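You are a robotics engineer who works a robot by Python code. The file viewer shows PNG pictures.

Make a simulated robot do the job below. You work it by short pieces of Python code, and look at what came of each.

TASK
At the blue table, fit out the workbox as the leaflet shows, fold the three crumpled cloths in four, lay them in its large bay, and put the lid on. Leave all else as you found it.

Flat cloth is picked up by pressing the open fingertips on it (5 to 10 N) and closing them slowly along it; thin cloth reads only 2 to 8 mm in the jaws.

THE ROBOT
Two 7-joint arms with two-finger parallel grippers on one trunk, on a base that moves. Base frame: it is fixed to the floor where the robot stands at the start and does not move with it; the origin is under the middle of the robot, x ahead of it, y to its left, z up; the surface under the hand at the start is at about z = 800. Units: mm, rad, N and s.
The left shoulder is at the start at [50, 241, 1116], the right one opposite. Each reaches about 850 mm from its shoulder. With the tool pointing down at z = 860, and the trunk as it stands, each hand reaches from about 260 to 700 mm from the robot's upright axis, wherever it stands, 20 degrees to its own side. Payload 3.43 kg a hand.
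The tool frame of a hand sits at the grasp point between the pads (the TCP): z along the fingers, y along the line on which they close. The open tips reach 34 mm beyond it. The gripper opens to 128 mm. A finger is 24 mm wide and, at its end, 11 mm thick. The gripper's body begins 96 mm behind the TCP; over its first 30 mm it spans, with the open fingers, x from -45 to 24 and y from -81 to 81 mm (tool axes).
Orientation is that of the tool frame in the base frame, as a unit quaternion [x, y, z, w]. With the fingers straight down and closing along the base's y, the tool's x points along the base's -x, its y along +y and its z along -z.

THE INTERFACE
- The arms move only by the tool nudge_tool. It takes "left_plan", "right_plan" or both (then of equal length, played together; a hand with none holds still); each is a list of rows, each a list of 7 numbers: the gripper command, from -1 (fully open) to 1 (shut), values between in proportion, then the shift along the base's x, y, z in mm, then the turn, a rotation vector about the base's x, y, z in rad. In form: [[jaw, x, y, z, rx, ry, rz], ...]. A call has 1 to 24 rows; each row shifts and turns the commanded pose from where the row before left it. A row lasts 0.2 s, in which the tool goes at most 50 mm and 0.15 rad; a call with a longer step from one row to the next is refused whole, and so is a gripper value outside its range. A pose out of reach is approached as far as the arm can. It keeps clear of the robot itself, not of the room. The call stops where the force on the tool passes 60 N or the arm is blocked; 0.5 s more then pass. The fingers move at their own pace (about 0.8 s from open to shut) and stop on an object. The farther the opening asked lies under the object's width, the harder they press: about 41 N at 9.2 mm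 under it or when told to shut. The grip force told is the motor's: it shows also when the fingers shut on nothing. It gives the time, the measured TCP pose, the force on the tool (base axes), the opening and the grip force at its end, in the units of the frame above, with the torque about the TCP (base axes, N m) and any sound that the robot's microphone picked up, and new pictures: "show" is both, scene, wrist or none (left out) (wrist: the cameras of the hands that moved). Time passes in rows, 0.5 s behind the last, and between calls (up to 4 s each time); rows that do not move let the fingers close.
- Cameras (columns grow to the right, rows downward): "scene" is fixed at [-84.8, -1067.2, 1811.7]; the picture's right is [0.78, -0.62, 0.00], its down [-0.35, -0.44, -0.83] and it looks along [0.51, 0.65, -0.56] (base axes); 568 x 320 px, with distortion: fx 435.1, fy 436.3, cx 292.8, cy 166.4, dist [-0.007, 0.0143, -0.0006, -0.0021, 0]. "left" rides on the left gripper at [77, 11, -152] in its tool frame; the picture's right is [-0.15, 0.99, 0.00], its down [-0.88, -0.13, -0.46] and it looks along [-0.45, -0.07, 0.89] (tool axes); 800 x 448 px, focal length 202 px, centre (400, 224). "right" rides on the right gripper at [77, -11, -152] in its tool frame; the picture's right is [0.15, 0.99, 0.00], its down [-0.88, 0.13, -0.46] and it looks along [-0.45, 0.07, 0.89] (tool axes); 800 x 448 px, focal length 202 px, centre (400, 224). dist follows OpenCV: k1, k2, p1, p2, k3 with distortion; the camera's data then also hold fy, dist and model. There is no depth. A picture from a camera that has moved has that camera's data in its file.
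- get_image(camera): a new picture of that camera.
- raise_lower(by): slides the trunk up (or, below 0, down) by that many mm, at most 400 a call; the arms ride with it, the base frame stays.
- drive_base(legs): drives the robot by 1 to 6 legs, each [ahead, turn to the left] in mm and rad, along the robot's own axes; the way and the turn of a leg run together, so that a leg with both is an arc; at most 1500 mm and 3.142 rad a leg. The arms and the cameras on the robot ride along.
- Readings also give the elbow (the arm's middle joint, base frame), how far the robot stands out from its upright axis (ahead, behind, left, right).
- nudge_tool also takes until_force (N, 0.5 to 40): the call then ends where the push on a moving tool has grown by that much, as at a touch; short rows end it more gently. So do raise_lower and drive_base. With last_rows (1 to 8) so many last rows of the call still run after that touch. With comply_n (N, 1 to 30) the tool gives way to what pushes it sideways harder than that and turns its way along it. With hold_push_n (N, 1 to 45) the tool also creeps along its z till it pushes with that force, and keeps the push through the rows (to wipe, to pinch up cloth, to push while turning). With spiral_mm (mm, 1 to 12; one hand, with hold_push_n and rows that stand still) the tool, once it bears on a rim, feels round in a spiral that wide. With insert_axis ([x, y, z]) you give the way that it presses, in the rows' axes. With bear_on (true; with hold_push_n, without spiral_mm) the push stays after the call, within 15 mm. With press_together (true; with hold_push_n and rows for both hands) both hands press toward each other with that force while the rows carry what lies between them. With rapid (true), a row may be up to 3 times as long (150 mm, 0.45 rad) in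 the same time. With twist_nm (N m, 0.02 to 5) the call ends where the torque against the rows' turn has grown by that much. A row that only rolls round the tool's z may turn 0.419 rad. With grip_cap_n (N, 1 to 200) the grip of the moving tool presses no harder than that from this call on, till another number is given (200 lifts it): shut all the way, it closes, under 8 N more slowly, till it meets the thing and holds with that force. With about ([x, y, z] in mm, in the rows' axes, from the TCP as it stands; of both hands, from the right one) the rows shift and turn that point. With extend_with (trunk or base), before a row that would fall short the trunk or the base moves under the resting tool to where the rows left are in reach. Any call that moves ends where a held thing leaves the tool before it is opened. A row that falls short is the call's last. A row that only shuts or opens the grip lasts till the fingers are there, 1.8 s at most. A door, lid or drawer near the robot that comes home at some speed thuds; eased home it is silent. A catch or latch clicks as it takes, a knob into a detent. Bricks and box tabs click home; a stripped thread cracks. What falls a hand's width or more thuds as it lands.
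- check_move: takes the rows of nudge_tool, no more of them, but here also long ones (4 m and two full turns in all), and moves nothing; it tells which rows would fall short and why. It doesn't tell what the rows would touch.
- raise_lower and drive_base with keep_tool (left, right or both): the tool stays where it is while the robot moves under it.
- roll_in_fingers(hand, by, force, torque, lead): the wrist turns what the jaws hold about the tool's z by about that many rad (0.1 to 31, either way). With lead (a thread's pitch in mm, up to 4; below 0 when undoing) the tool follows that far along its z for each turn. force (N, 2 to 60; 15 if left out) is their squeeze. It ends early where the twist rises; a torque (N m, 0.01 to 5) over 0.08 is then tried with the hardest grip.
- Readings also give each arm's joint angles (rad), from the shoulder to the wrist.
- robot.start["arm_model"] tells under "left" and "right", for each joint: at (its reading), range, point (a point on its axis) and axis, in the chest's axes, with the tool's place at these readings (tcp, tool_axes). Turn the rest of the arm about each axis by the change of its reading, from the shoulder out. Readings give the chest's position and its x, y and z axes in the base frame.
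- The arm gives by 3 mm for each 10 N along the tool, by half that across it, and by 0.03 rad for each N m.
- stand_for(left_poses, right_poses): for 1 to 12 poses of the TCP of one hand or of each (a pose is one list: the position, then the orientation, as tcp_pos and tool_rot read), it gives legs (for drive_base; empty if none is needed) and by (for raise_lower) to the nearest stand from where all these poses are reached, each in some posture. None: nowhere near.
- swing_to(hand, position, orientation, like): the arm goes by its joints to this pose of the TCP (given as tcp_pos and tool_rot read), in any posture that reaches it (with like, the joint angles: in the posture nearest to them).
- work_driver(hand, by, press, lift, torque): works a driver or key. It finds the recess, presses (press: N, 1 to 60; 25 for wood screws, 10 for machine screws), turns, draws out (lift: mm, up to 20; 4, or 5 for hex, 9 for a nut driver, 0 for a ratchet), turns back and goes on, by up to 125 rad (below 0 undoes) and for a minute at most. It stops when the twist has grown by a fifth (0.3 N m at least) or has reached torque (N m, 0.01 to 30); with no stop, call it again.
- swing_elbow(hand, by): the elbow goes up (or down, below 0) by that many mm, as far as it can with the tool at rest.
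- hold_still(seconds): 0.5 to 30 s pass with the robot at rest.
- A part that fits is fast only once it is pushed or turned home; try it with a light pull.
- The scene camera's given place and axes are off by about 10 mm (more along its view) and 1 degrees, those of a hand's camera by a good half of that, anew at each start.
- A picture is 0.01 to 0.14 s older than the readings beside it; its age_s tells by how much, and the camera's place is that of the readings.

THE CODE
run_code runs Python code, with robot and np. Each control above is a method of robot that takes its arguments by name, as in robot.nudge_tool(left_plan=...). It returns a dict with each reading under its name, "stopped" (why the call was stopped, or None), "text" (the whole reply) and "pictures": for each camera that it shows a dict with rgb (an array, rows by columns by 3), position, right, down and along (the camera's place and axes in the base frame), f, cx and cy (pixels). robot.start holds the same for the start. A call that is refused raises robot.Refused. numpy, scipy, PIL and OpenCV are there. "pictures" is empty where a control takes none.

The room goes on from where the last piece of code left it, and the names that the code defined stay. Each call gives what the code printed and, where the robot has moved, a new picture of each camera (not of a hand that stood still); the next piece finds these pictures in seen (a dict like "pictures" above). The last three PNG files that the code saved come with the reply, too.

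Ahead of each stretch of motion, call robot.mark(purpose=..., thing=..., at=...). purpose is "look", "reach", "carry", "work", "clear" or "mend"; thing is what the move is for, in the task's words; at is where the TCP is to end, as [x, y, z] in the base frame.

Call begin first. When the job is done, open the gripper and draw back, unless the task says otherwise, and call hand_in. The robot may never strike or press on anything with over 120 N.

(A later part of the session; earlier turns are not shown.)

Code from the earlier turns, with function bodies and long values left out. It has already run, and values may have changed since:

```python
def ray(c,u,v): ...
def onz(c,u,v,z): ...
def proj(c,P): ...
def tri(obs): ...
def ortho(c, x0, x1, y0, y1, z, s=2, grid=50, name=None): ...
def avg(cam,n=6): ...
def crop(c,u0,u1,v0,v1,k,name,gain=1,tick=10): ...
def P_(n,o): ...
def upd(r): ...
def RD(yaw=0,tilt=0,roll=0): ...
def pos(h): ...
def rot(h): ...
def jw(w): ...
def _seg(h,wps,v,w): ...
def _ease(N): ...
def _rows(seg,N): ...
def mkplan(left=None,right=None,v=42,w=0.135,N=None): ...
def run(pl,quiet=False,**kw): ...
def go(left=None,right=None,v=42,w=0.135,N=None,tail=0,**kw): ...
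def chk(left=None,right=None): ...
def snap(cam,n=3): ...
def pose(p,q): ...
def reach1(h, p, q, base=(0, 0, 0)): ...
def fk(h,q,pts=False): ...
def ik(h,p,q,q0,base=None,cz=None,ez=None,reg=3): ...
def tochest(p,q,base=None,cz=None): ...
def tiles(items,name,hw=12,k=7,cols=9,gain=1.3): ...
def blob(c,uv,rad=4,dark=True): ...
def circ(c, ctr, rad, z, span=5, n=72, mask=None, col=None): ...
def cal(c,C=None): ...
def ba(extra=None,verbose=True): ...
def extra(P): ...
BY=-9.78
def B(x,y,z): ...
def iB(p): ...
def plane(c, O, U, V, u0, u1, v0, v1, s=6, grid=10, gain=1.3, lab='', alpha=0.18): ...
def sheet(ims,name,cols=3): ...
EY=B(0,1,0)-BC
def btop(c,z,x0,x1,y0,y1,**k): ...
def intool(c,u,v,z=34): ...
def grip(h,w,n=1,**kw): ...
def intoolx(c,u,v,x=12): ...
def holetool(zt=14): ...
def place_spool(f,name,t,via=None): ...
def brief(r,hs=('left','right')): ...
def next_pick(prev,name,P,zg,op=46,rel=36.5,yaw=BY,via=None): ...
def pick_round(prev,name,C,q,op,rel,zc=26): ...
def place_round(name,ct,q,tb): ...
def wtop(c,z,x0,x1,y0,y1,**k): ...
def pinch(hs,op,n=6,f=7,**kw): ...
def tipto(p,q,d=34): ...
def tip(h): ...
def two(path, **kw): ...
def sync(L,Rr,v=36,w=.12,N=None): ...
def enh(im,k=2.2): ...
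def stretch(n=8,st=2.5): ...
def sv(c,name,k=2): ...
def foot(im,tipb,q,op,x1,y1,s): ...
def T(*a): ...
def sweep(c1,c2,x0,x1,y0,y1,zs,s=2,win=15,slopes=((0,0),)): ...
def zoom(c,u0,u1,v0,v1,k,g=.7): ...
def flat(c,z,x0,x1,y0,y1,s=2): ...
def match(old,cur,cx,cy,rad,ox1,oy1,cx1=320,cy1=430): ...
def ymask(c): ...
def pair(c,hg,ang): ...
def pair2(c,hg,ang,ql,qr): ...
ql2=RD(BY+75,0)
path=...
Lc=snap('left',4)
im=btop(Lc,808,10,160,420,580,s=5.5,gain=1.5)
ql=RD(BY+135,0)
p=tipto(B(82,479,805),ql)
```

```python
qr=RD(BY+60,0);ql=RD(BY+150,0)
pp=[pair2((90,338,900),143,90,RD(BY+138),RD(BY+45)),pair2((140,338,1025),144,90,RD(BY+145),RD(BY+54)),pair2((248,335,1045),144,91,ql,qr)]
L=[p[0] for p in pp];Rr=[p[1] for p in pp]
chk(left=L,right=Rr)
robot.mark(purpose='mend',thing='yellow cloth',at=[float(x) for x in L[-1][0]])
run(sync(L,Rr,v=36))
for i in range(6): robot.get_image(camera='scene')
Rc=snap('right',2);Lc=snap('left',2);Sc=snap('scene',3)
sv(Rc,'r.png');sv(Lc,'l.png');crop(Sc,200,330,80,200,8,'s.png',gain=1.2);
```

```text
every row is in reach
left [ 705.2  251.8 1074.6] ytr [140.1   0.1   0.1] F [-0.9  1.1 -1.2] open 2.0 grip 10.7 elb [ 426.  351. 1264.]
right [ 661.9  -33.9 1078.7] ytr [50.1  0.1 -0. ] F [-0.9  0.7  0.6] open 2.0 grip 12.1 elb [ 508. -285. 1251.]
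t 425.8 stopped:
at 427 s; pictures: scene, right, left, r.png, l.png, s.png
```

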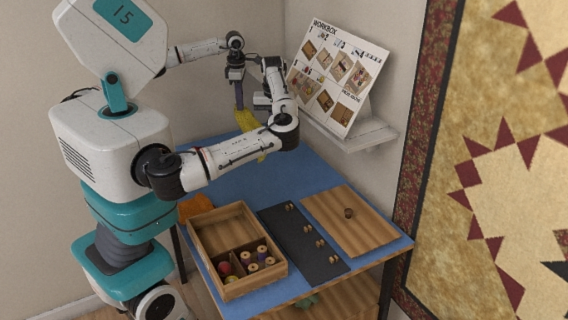

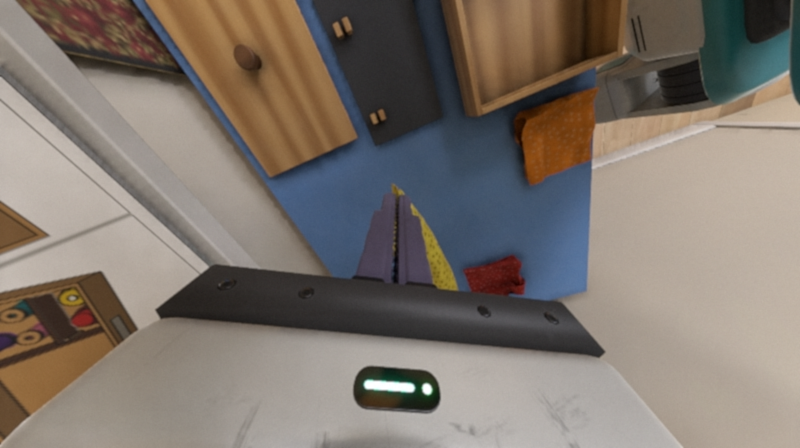

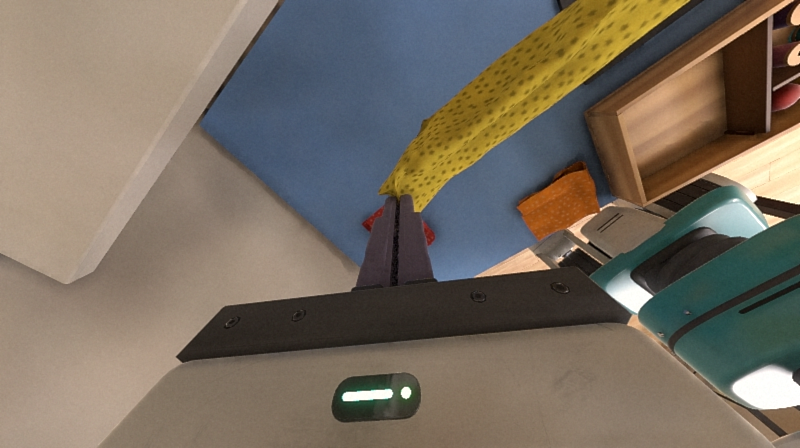

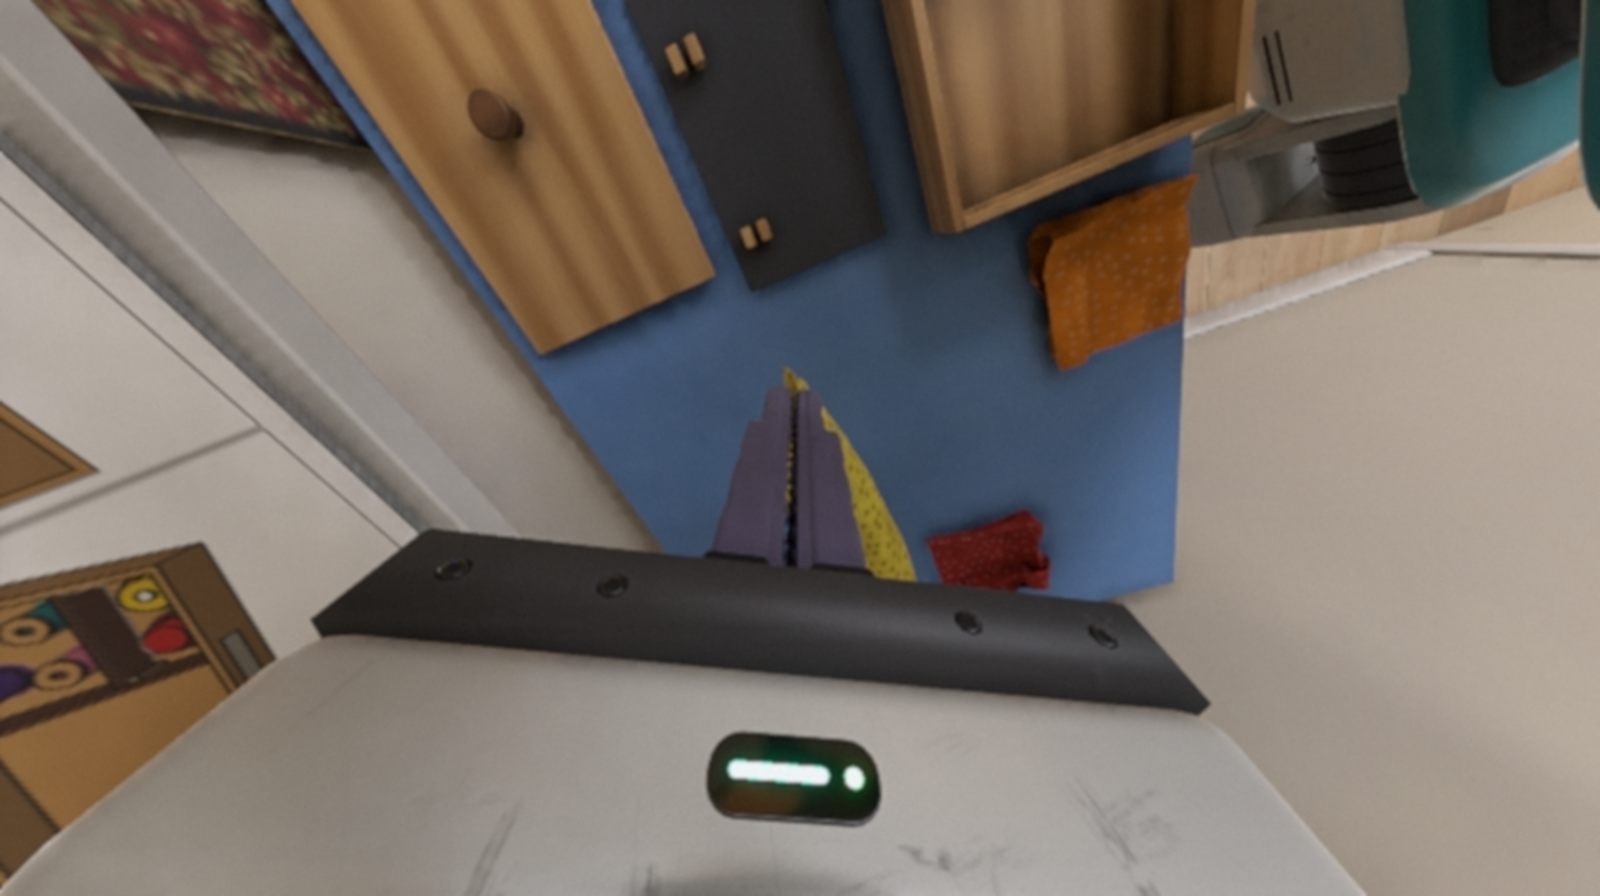

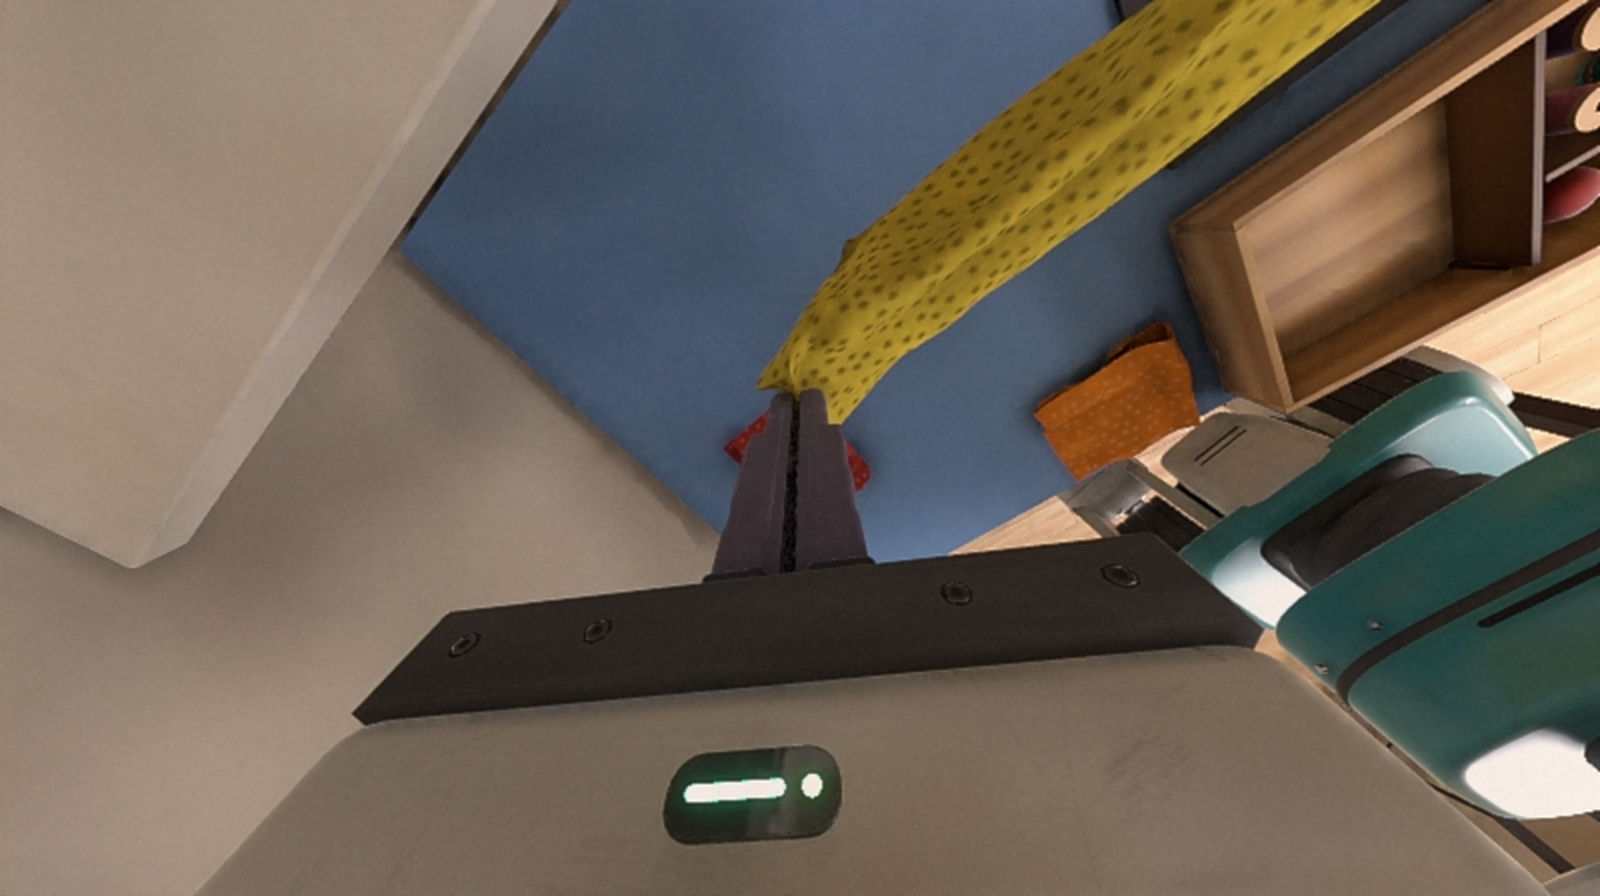

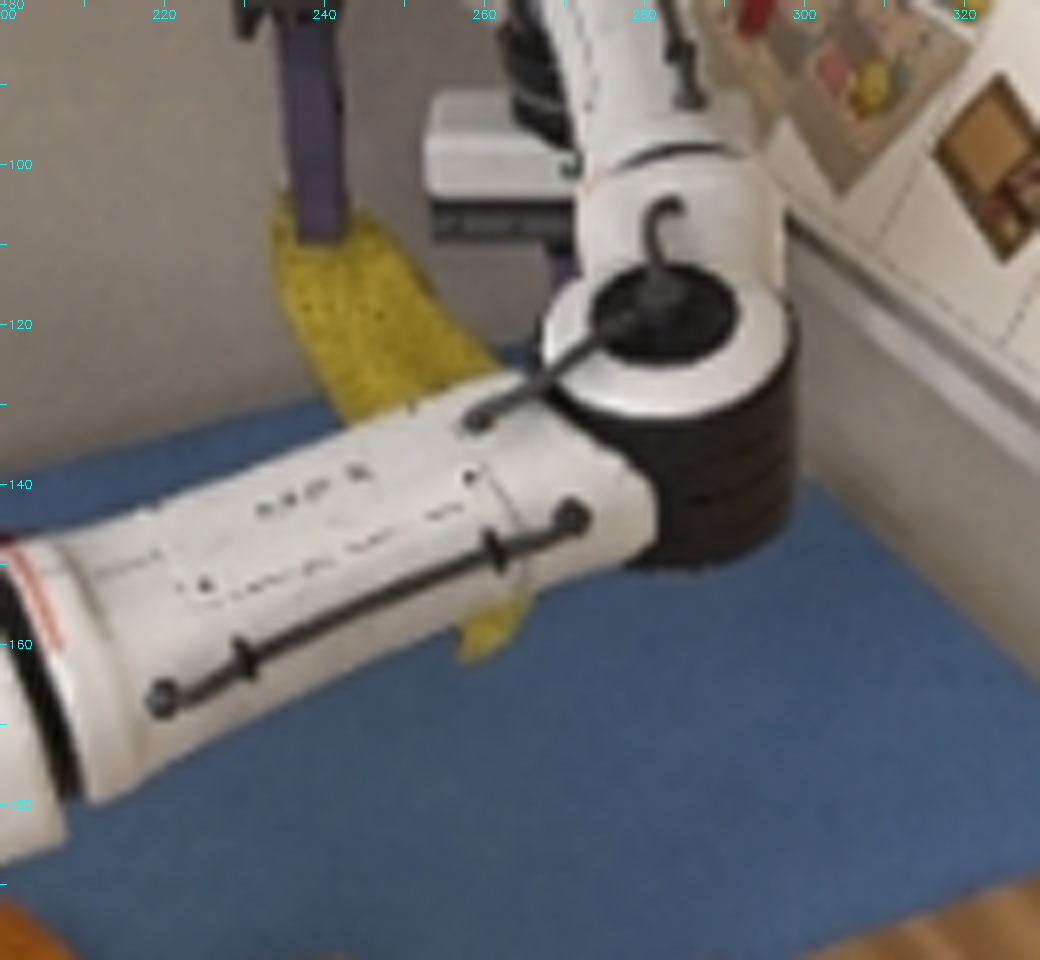

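```python
Sc=snap('scene',8)
for uv in((257,162),(261,161.5),(264.5,157),(266,154),(256,158.5)):
    o=np.array(cal(Sc)['position']);d=ray(cal(Sc),*uv)
    print(uv,[np.round(iB(o+(by-iB(o)[1])/(d@EY)*d)) for by in(320,340,360)])
sheet([zoom(Sc,245,280,145,172,28)],'a.png',1)
```

```text
(257, 162) [array([233., 320., 888.]), array([241., 340., 873.]), array([249., 360., 859.])]
(261, 161.5) [array([249., 320., 885.]), array([258., 340., 870.]), array([267., 360., 856.])]
(264.5, 157) [array([265., 320., 900.]), array([274., 340., 886.]), array([283., 360., 872.])]
(266, 154) [array([272., 320., 912.]), array([281., 340., 898.]), array([290., 360., 884.])]
(256, 158.5) [array([229., 320., 905.]), array([238., 340., 891.]), array([246., 360., 876.])]
at 427 s; pictures: a.png
```

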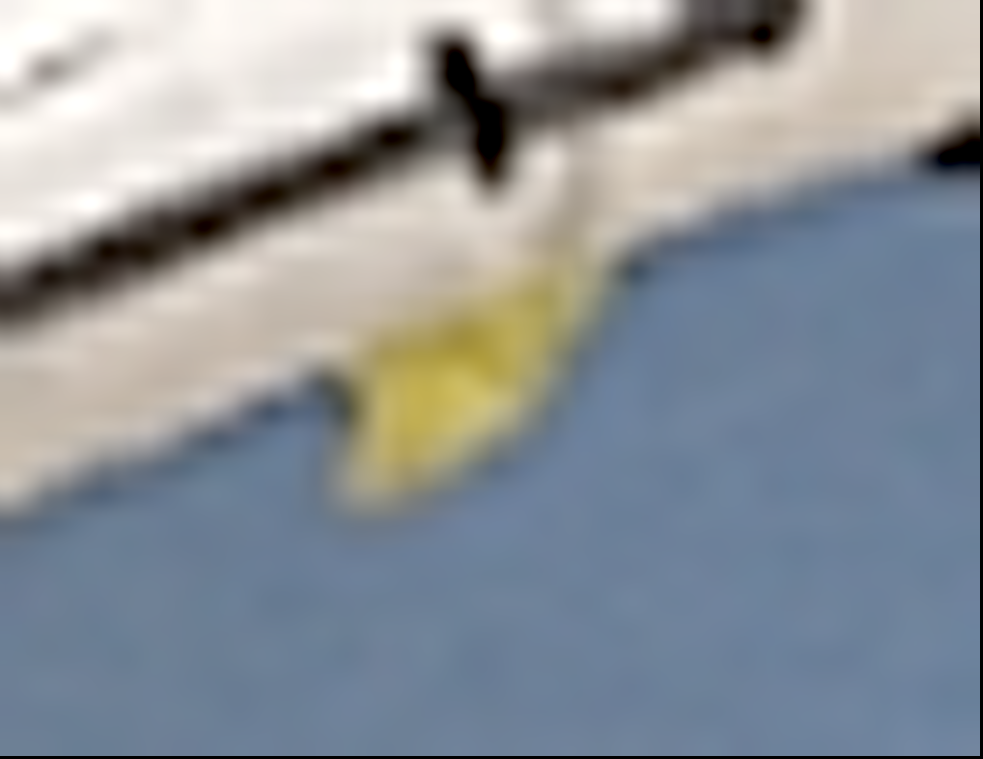

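```python
qr=RD(BY+48,0);ql=RD(BY+140,0)
pp=[pair2((260,338,990),144,91,RD(BY+146),RD(BY+56)),pair2((235,340,974),144,91,ql,qr),pair2((165,342,962),144,91,ql,qr),pair2((105,344,922),144,91,ql,qr),pair2((62,345,856),144,91,ql,qr)]
L=[p[0] for p in pp];Rr=[p[1] for p in pp]
chk(left=L,right=Rr)
robot.mark(purpose='mend',thing='yellow cloth',at=[float(x) for x in L[-1][0]])
run(sync(L,Rr,v=34))
Rd=snap('right',2);Ld=snap('left',3);Sd=snap('scene',3)
sheet([btop(Ld,803,10,300,190,530,s=2.7,gain=1.4),btop(Rd,803,10,300,190,530,s=2.7,gain=1.4)],'a.png',2)
crop(Sd,180,330,110,230,8,'s.png',gain=1.2);
```

```text
every row is in reach
left [523.1 291.5 889.8] ytr [130.3   0.3  -0.1] F [0.5 2.8 0. ] open 2.0 grip 10.6 elb [ 318.  502. 1183.]
right [478.9   7.7 889.6] ytr [38.4 -0.2 -0.2] F [0.  1.2 0.6] open 2.0 grip 12.1 elb [ 505. -289. 1157.]
t 429.6 stopped:
at 430 s; pictures: scene, right, left, a.png, s.png
```

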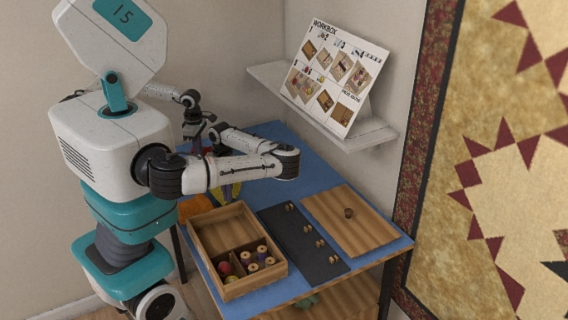

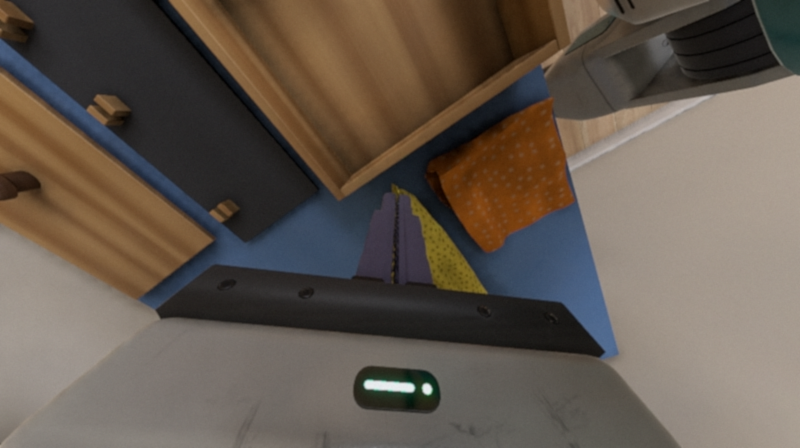

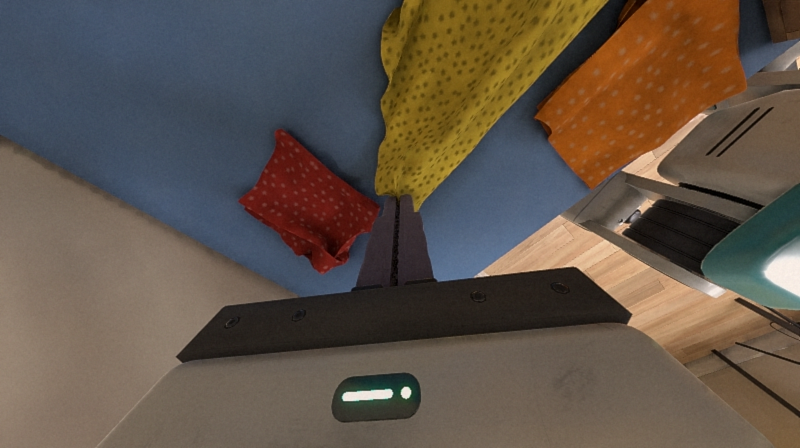

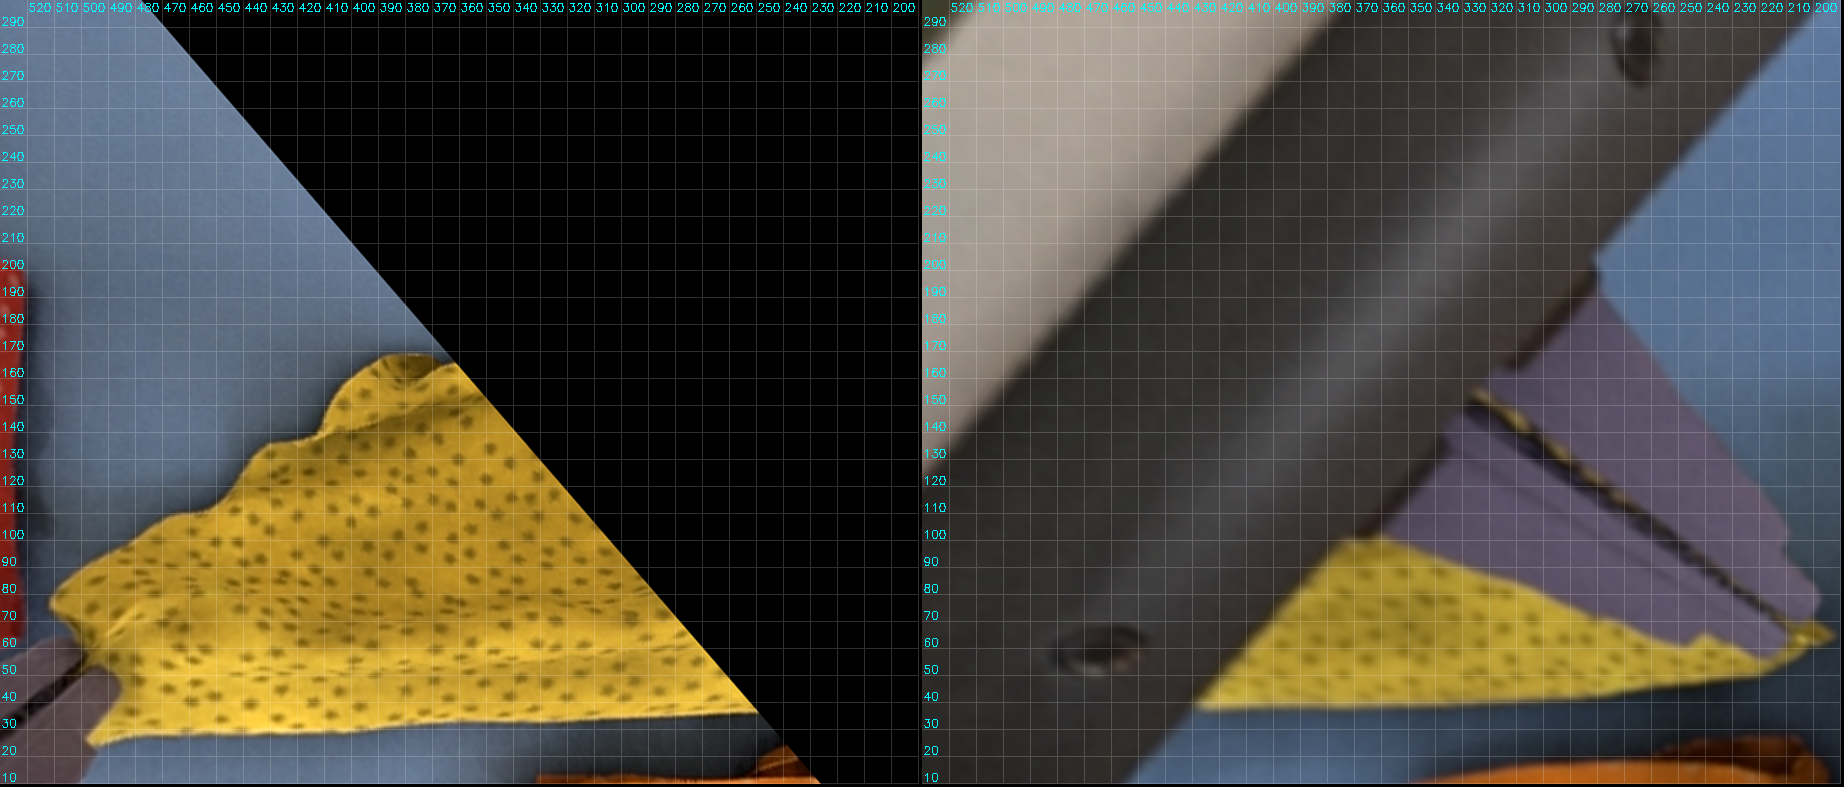

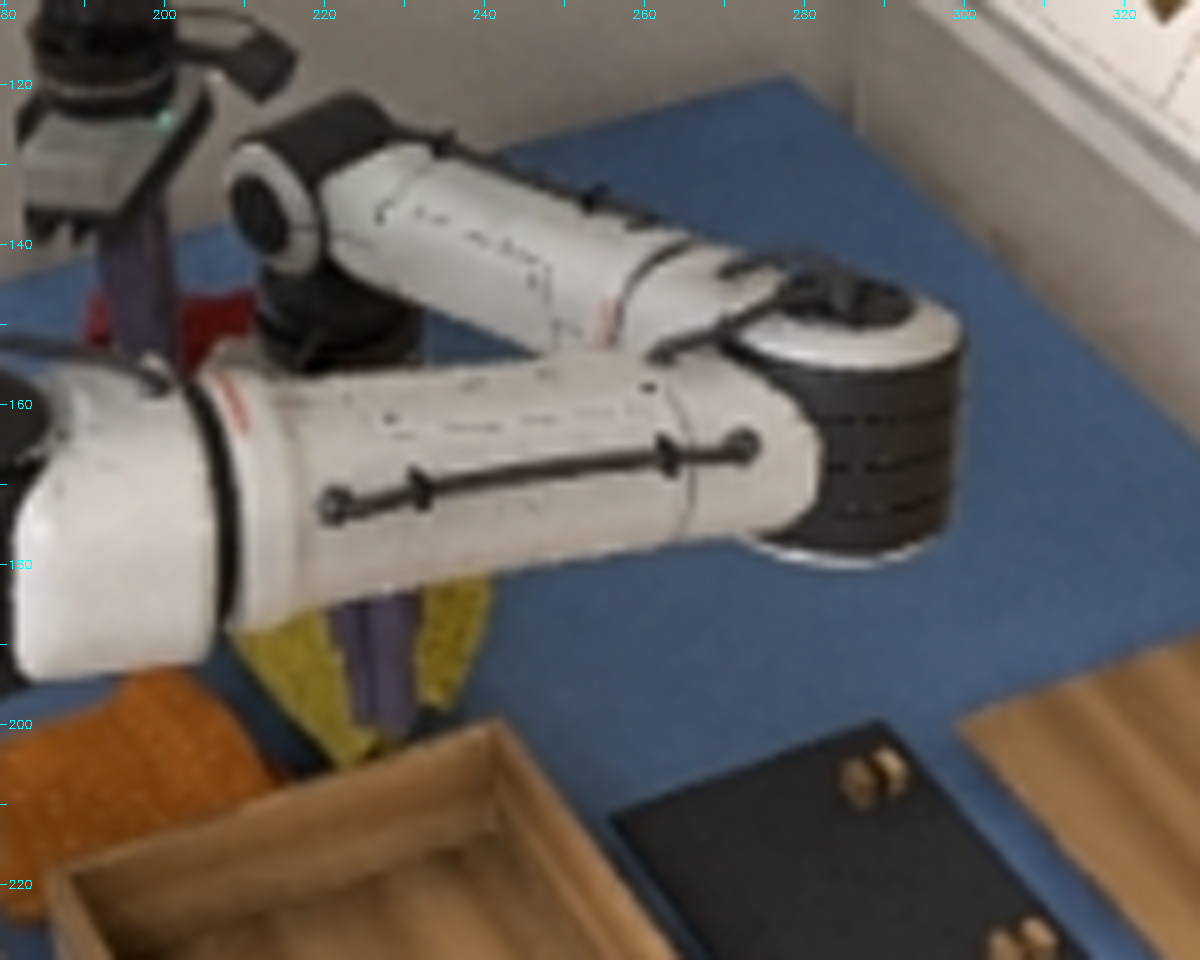

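```python
pp=[pair2((62,345,930),144,91,ql,qr),pair2((72,343,1000),144,91,ql,qr),pair2((100,342,975),144,91,ql,qr),pair2((175,340,915),144,91,ql,qr),pair2((252,338,842),144,91,ql,qr)]
L=[p[0] for p in pp];Rr=[p[1] for p in pp]
chk(left=L,right=Rr)
robot.mark(purpose='mend',thing='yellow cloth',at=[float(x) for x in L[-1][0]])
run(sync(L,Rr,v=32))
Rd=snap('right',3);Ld=snap('left',3);Sd=snap('scene',3)
sheet([btop(Ld,803,20,300,190,530,s=2.7,gain=1.4),btop(Rd,803,20,300,190,530,s=2.7,gain=1.4)],'a.png',2)
crop(Ld,470,690,70,250,6,'b.png',gain=1.5);crop(Rd,450,650,150,310,6,'c.png',gain=1.5);
```

```text
every row is in reach
left [710.5 253.3 875.5] ytr [130.3  -0.1   0.2] F [-0.7  0.9 -0.3] open 2.0 grip 10.7 elb [ 429.  346. 1164.]
right [666.7 -31.6 876.1] ytr [38.2  0.1  0.1] F [-2.1  0.4  0.7] open 2.0 grip 12.2 elb [ 506. -282. 1156.]
t 432.8 stopped:
at 433 s; pictures: scene, right, left, a.png, b.png, c.png
```

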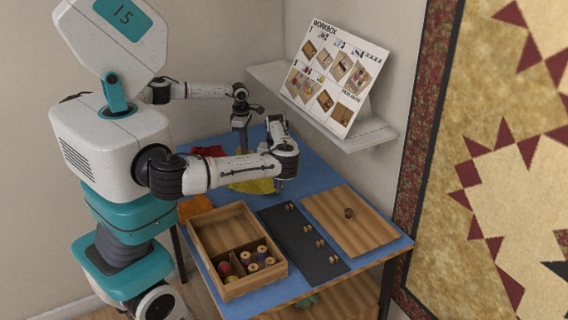

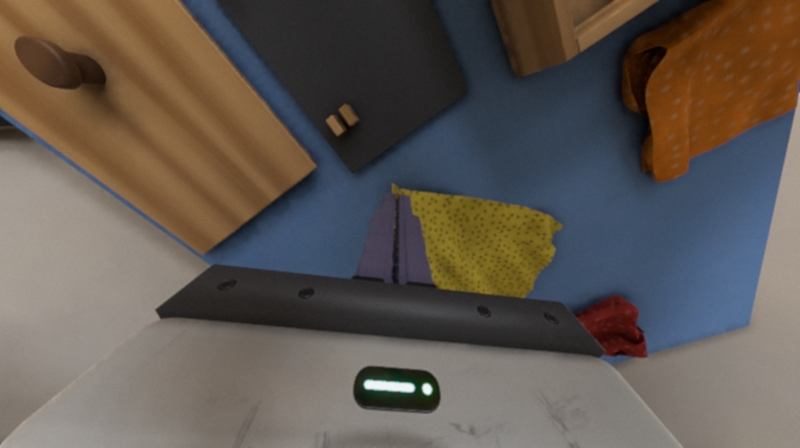

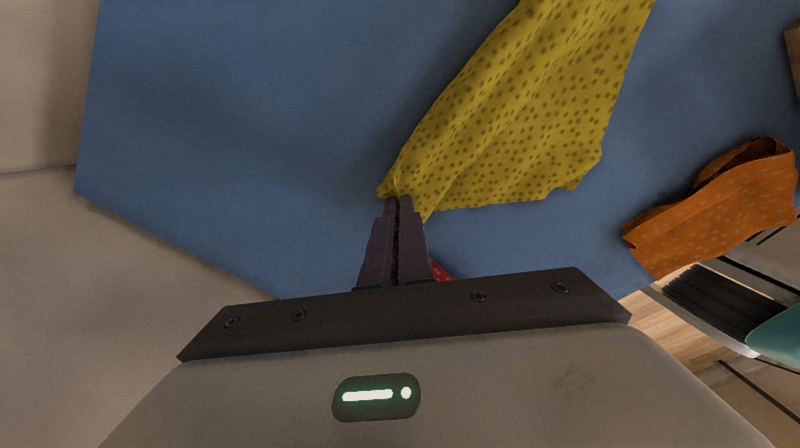

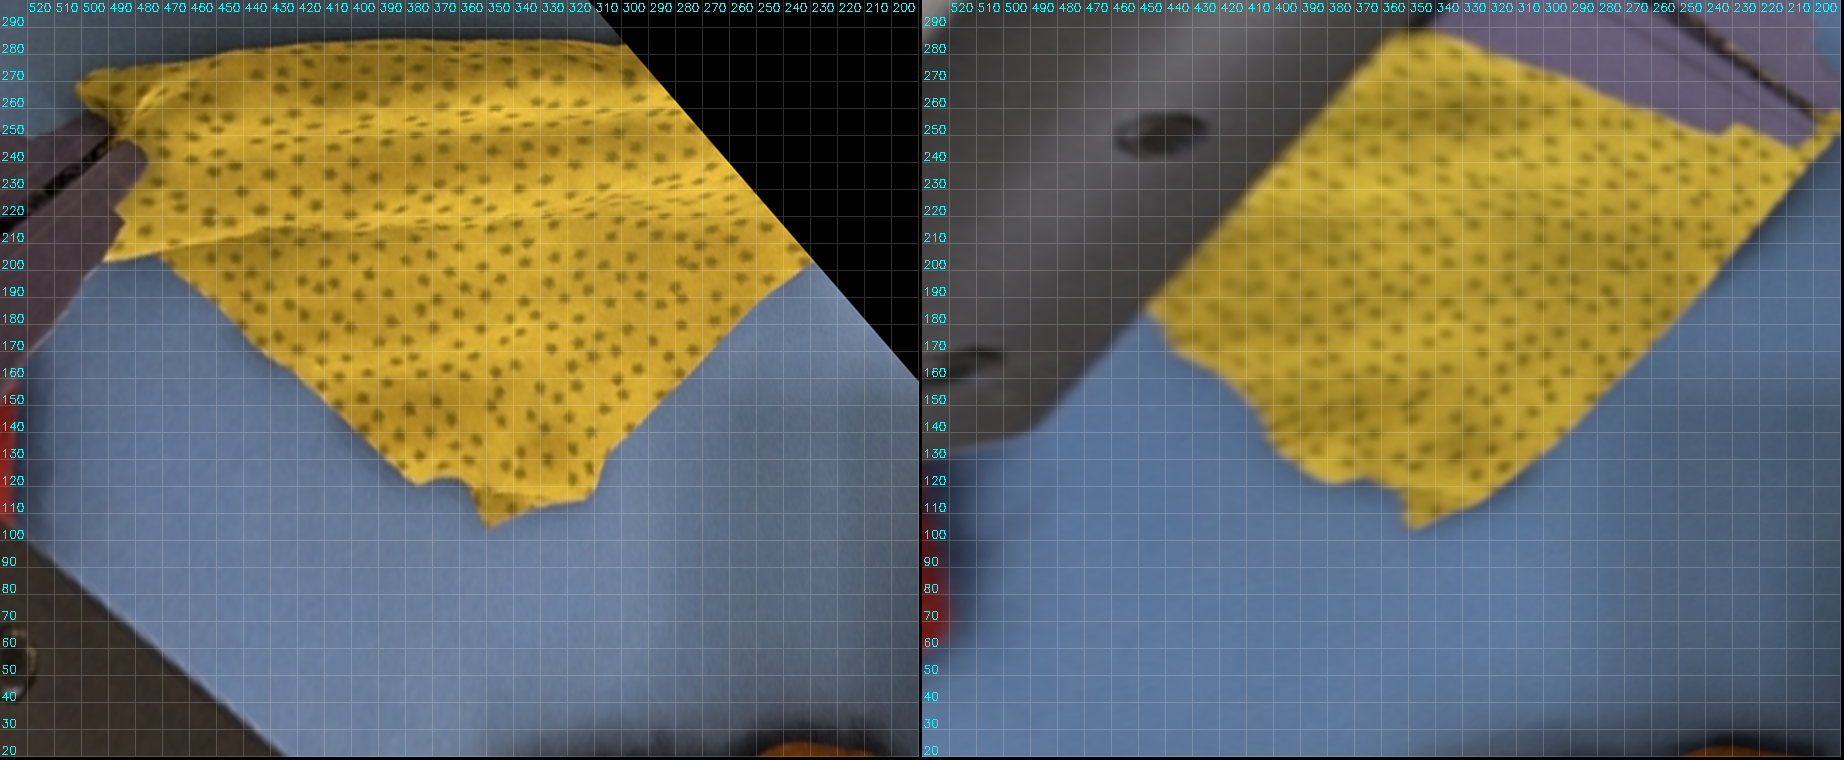

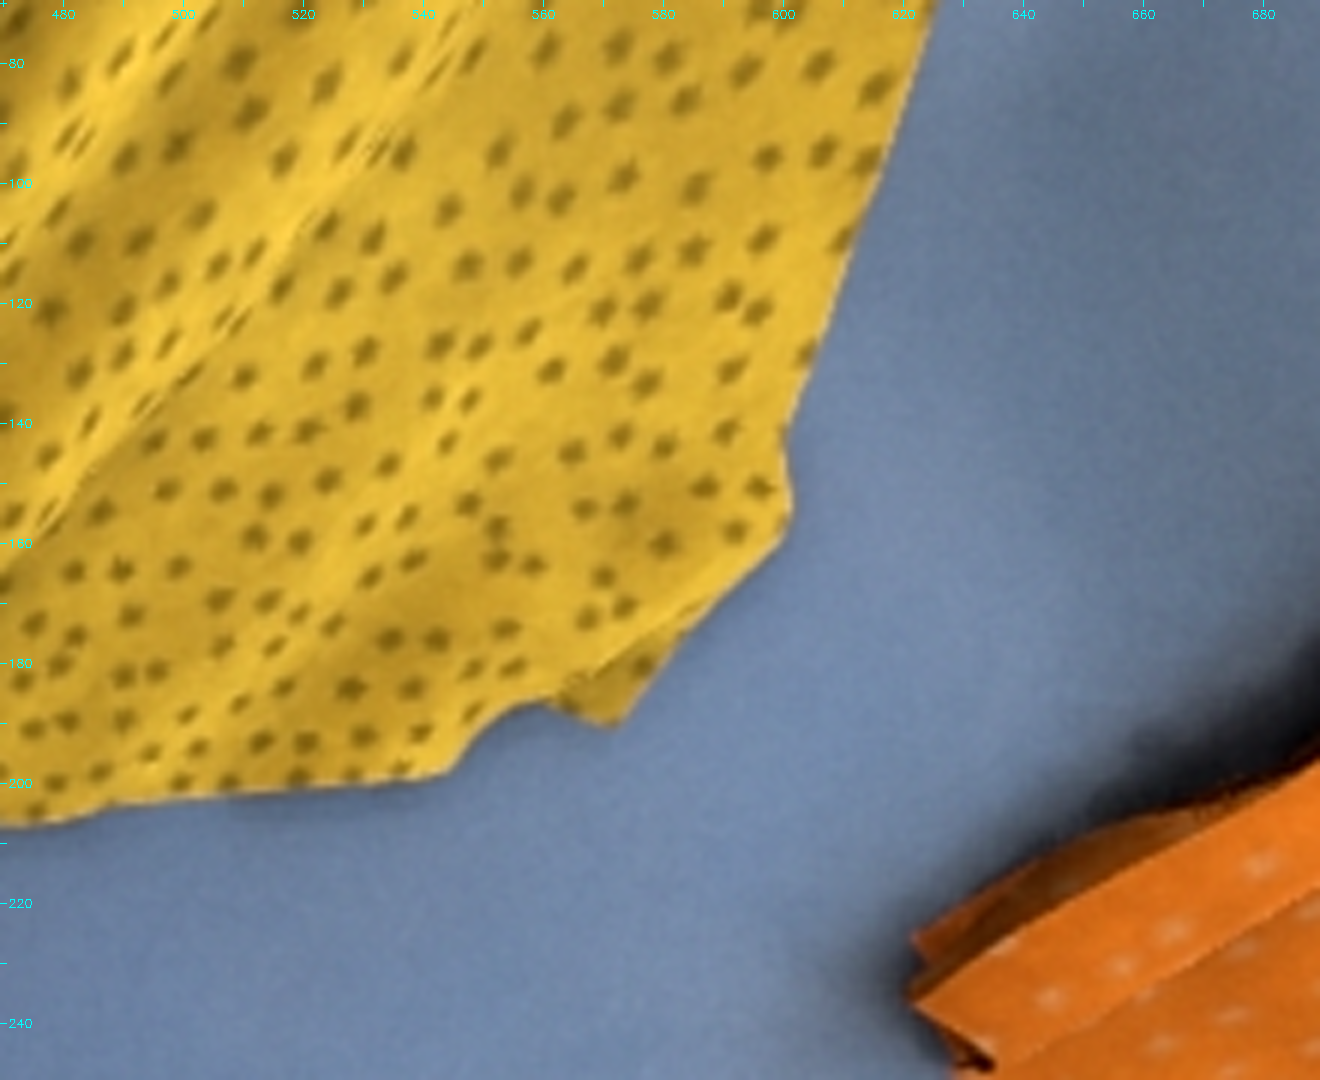

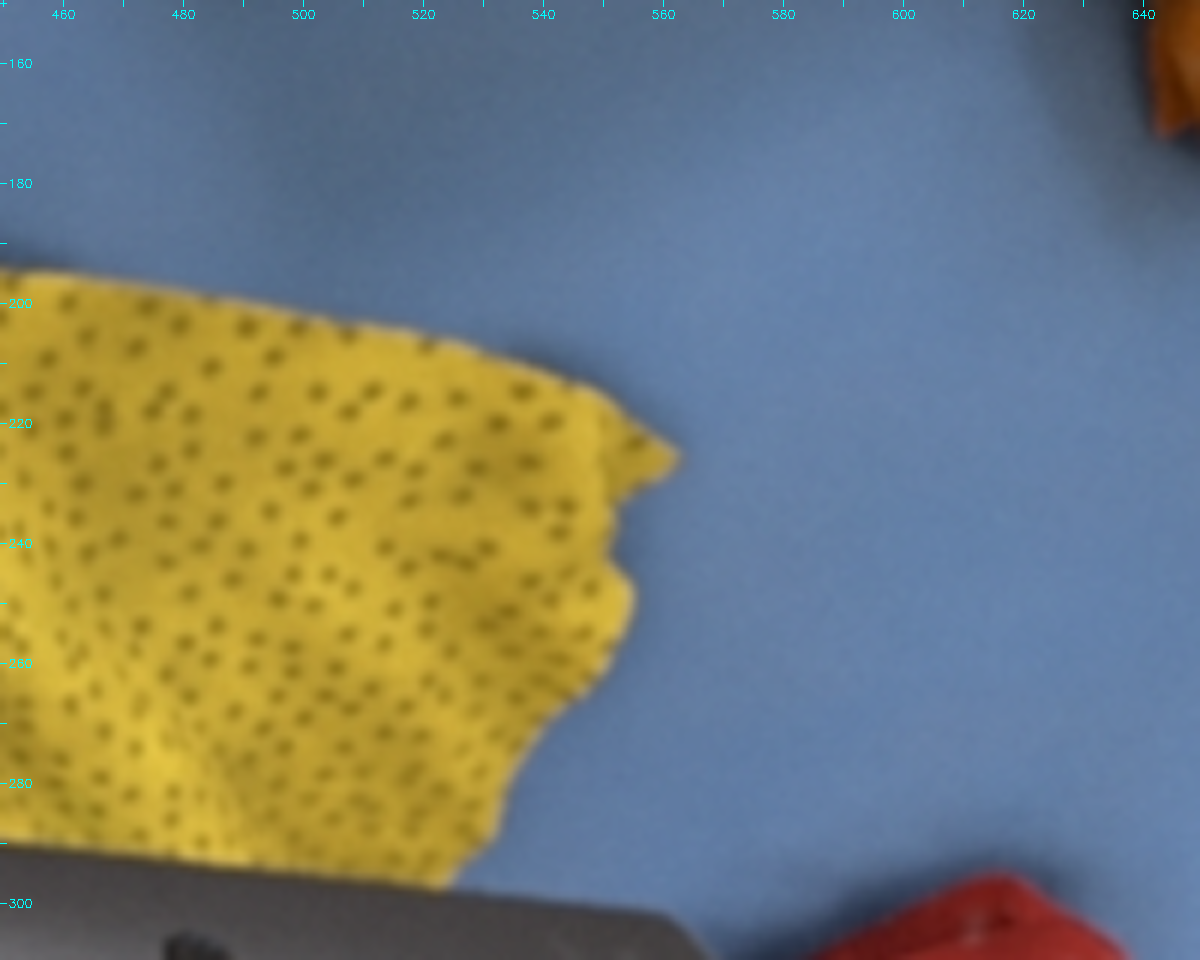

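```python
robot.mark(purpose='mend',thing='yellow cloth',at=[float(x) for x in tipto(B(129,354,803),ql)])
grip('left',42,n=1,quiet=True)
ql2=RD(BY+134,0)
go(left=[(tipto(B(244,478,888),ql),ql,42),(tipto(B(172,405,882),ql2),ql2,42),(tipto(B(129,356,840),ql2),ql2,42)],v=40)
Lc=snap('left')
im=btop(Lc,803,70,230,270,440,s=5.5,gain=1.4)
foot(im,(129,354,802),ql2,42,230,440,5.5)
sheet([im],'a.png',1);sv(Lc,'l.png')
```

```text
left [569.1 150.1 874. ] ytr [124.2  -0.5  -0.1] F [-0.1  1.7 -1.8] open 41.9 grip 0.0 elb [ 408.  398. 1170.]
t 435.7 stopped:
at 436 s; pictures: scene, left, a.png, l.png
```

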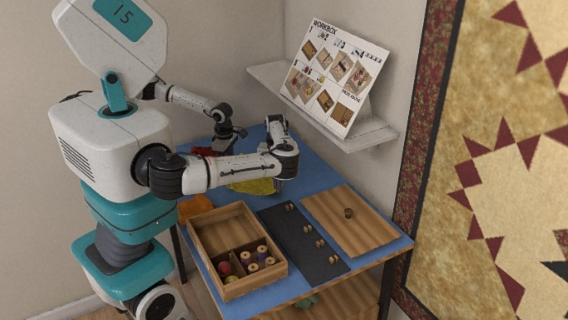

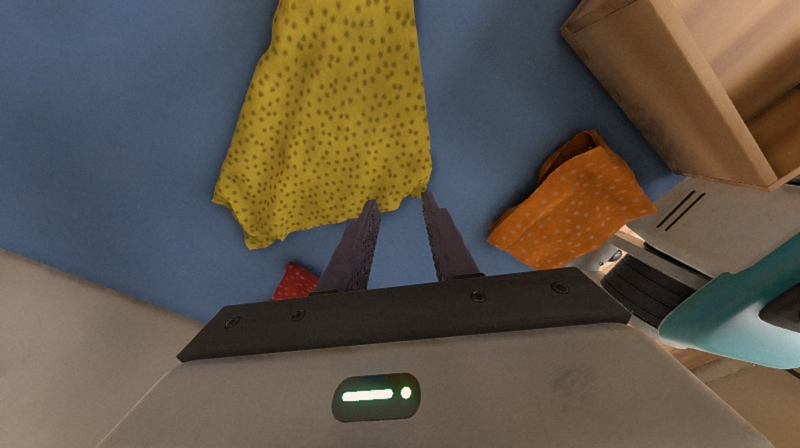

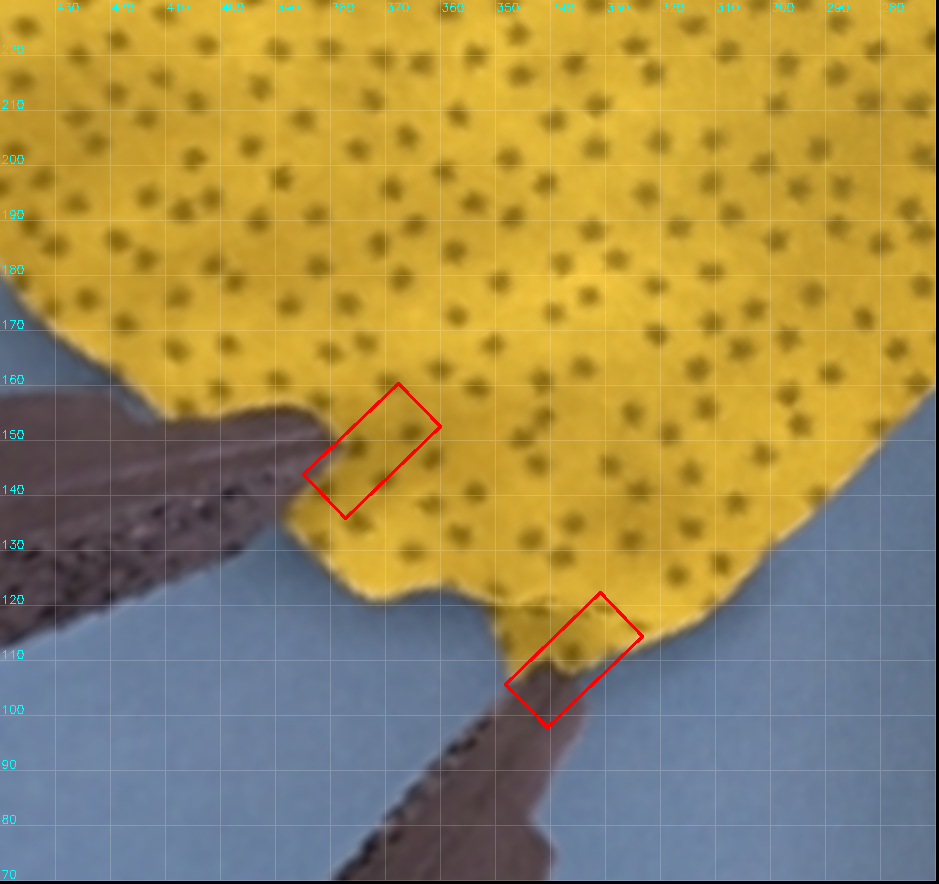

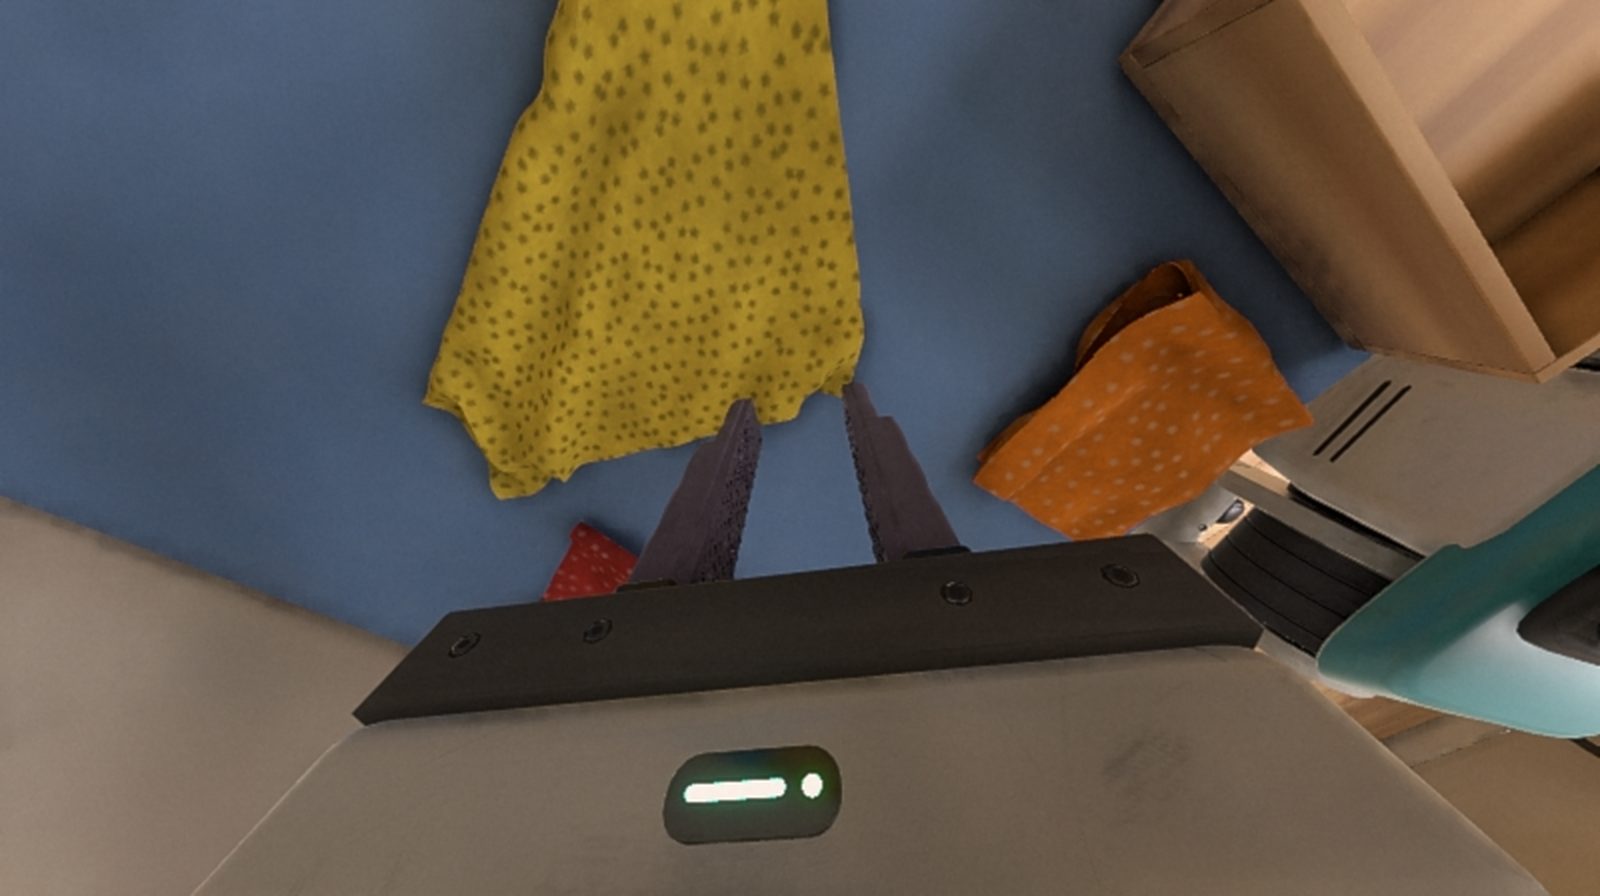

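```python
p=tipto(B(132,353,805),ql2)
go(left=[(p+[0,0,14],ql2,42),(p,ql2,42)],v=22)
r=pinch(['left'],42,n=6,f=8.5)
print(iB(tip('left')),np.linalg.norm(tip('left')-tip('right')))
```

```text
left [572.  145.9 839.5] ytr [124.2   0.2   0.1] F [-0.7  1.  -1. ] open 41.9 grip 0.2 elb [ 410.  387. 1153.]
t 436.5 stopped:  
left [572.8 144.3 835.1] ytr [124.1   0.2  -0.3] F [-1.3  0.1  9. ] open 2.0 grip 26.4 elb [ 411.  384. 1150.]
t 438.8 stopped:  
[133.1 351.8 801.1] 203.63678287675197
at 439 s; pictures: scene, left
```

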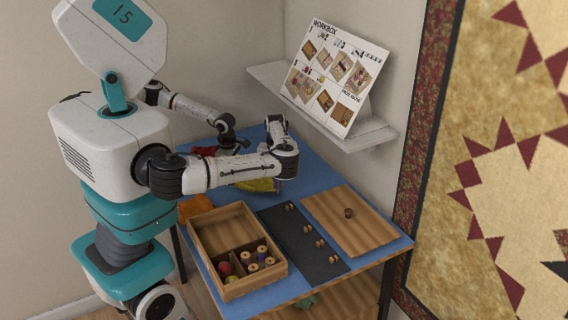

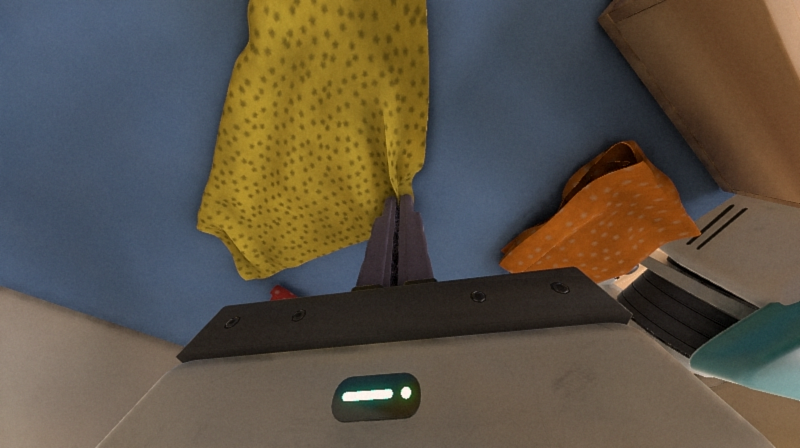

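```python
qL=RD(BY+90,-10);qR=RD(BY+8,0)
qa=RD(BY+114,-5);qb=RD(BY+30,0)
L=[(tipto(B(135,395,900),qa),qa,0),(tipto(B(135,455,1090),qL),qL,0)]
Rr=[(tipto(B(218,208,915),qb),qb,0),(tipto(B(125,248,1085),qR),qR,0)]
chk(left=L,right=Rr)
robot.mark(purpose='work',thing='yellow cloth',at=[float(x) for x in L[-1][0]])
run(sync(L,Rr,v=36))
stretch(n=6,st=2.0)
for i in range(4): robot.get_image(camera='scene')
Rc=snap('right',2);Lc=snap('left',2);Sc=snap('scene',3)
sv(Rc,'r.png');sv(Lc,'l.png');crop(Sc,180,330,80,220,8,'s.png',gain=1.2);
```

```text
every row is in reach
left [ 592.7  252.4 1119.5] ytr [ 80.5 -10.1   0.7] F [ 0.4  1.7 -1.2] open 2.0 grip 26.5 elb [ 365.  455. 1265.]
right [ 547.4   43.9 1119.3] ytr [-1.9 -0.   0.2] F [ 1.   0.7 -0.2] open 2.0 grip 13.0 elb [ 505. -247. 1289.]
t 441.5 stopped:  
left [ 593.   256.  1119.4] ytr [ 80.2 -10.5   0.6] F [-0.7 -0.6 -2. ] open 2.0 grip 26.7 elb [ 363.  457. 1264.]
right [ 546.6   40.  1120. ] ytr [-1.7 -0.   0.8] F [0.2 3.7 1. ] open 2.0 grip 12.4 elb [ 505. -253. 1288.]
t 443.0 stopped: stopped in row 5 (left hand): the force on the tool changed by as much as was asked; the commanded pose now li 
[ 133.6  459.  1086. ] [ 124.9  244.9 1086. ] 214.2717952672262
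at 443 s; pictures: scene, right, left, r.png, l.png, s.png
```

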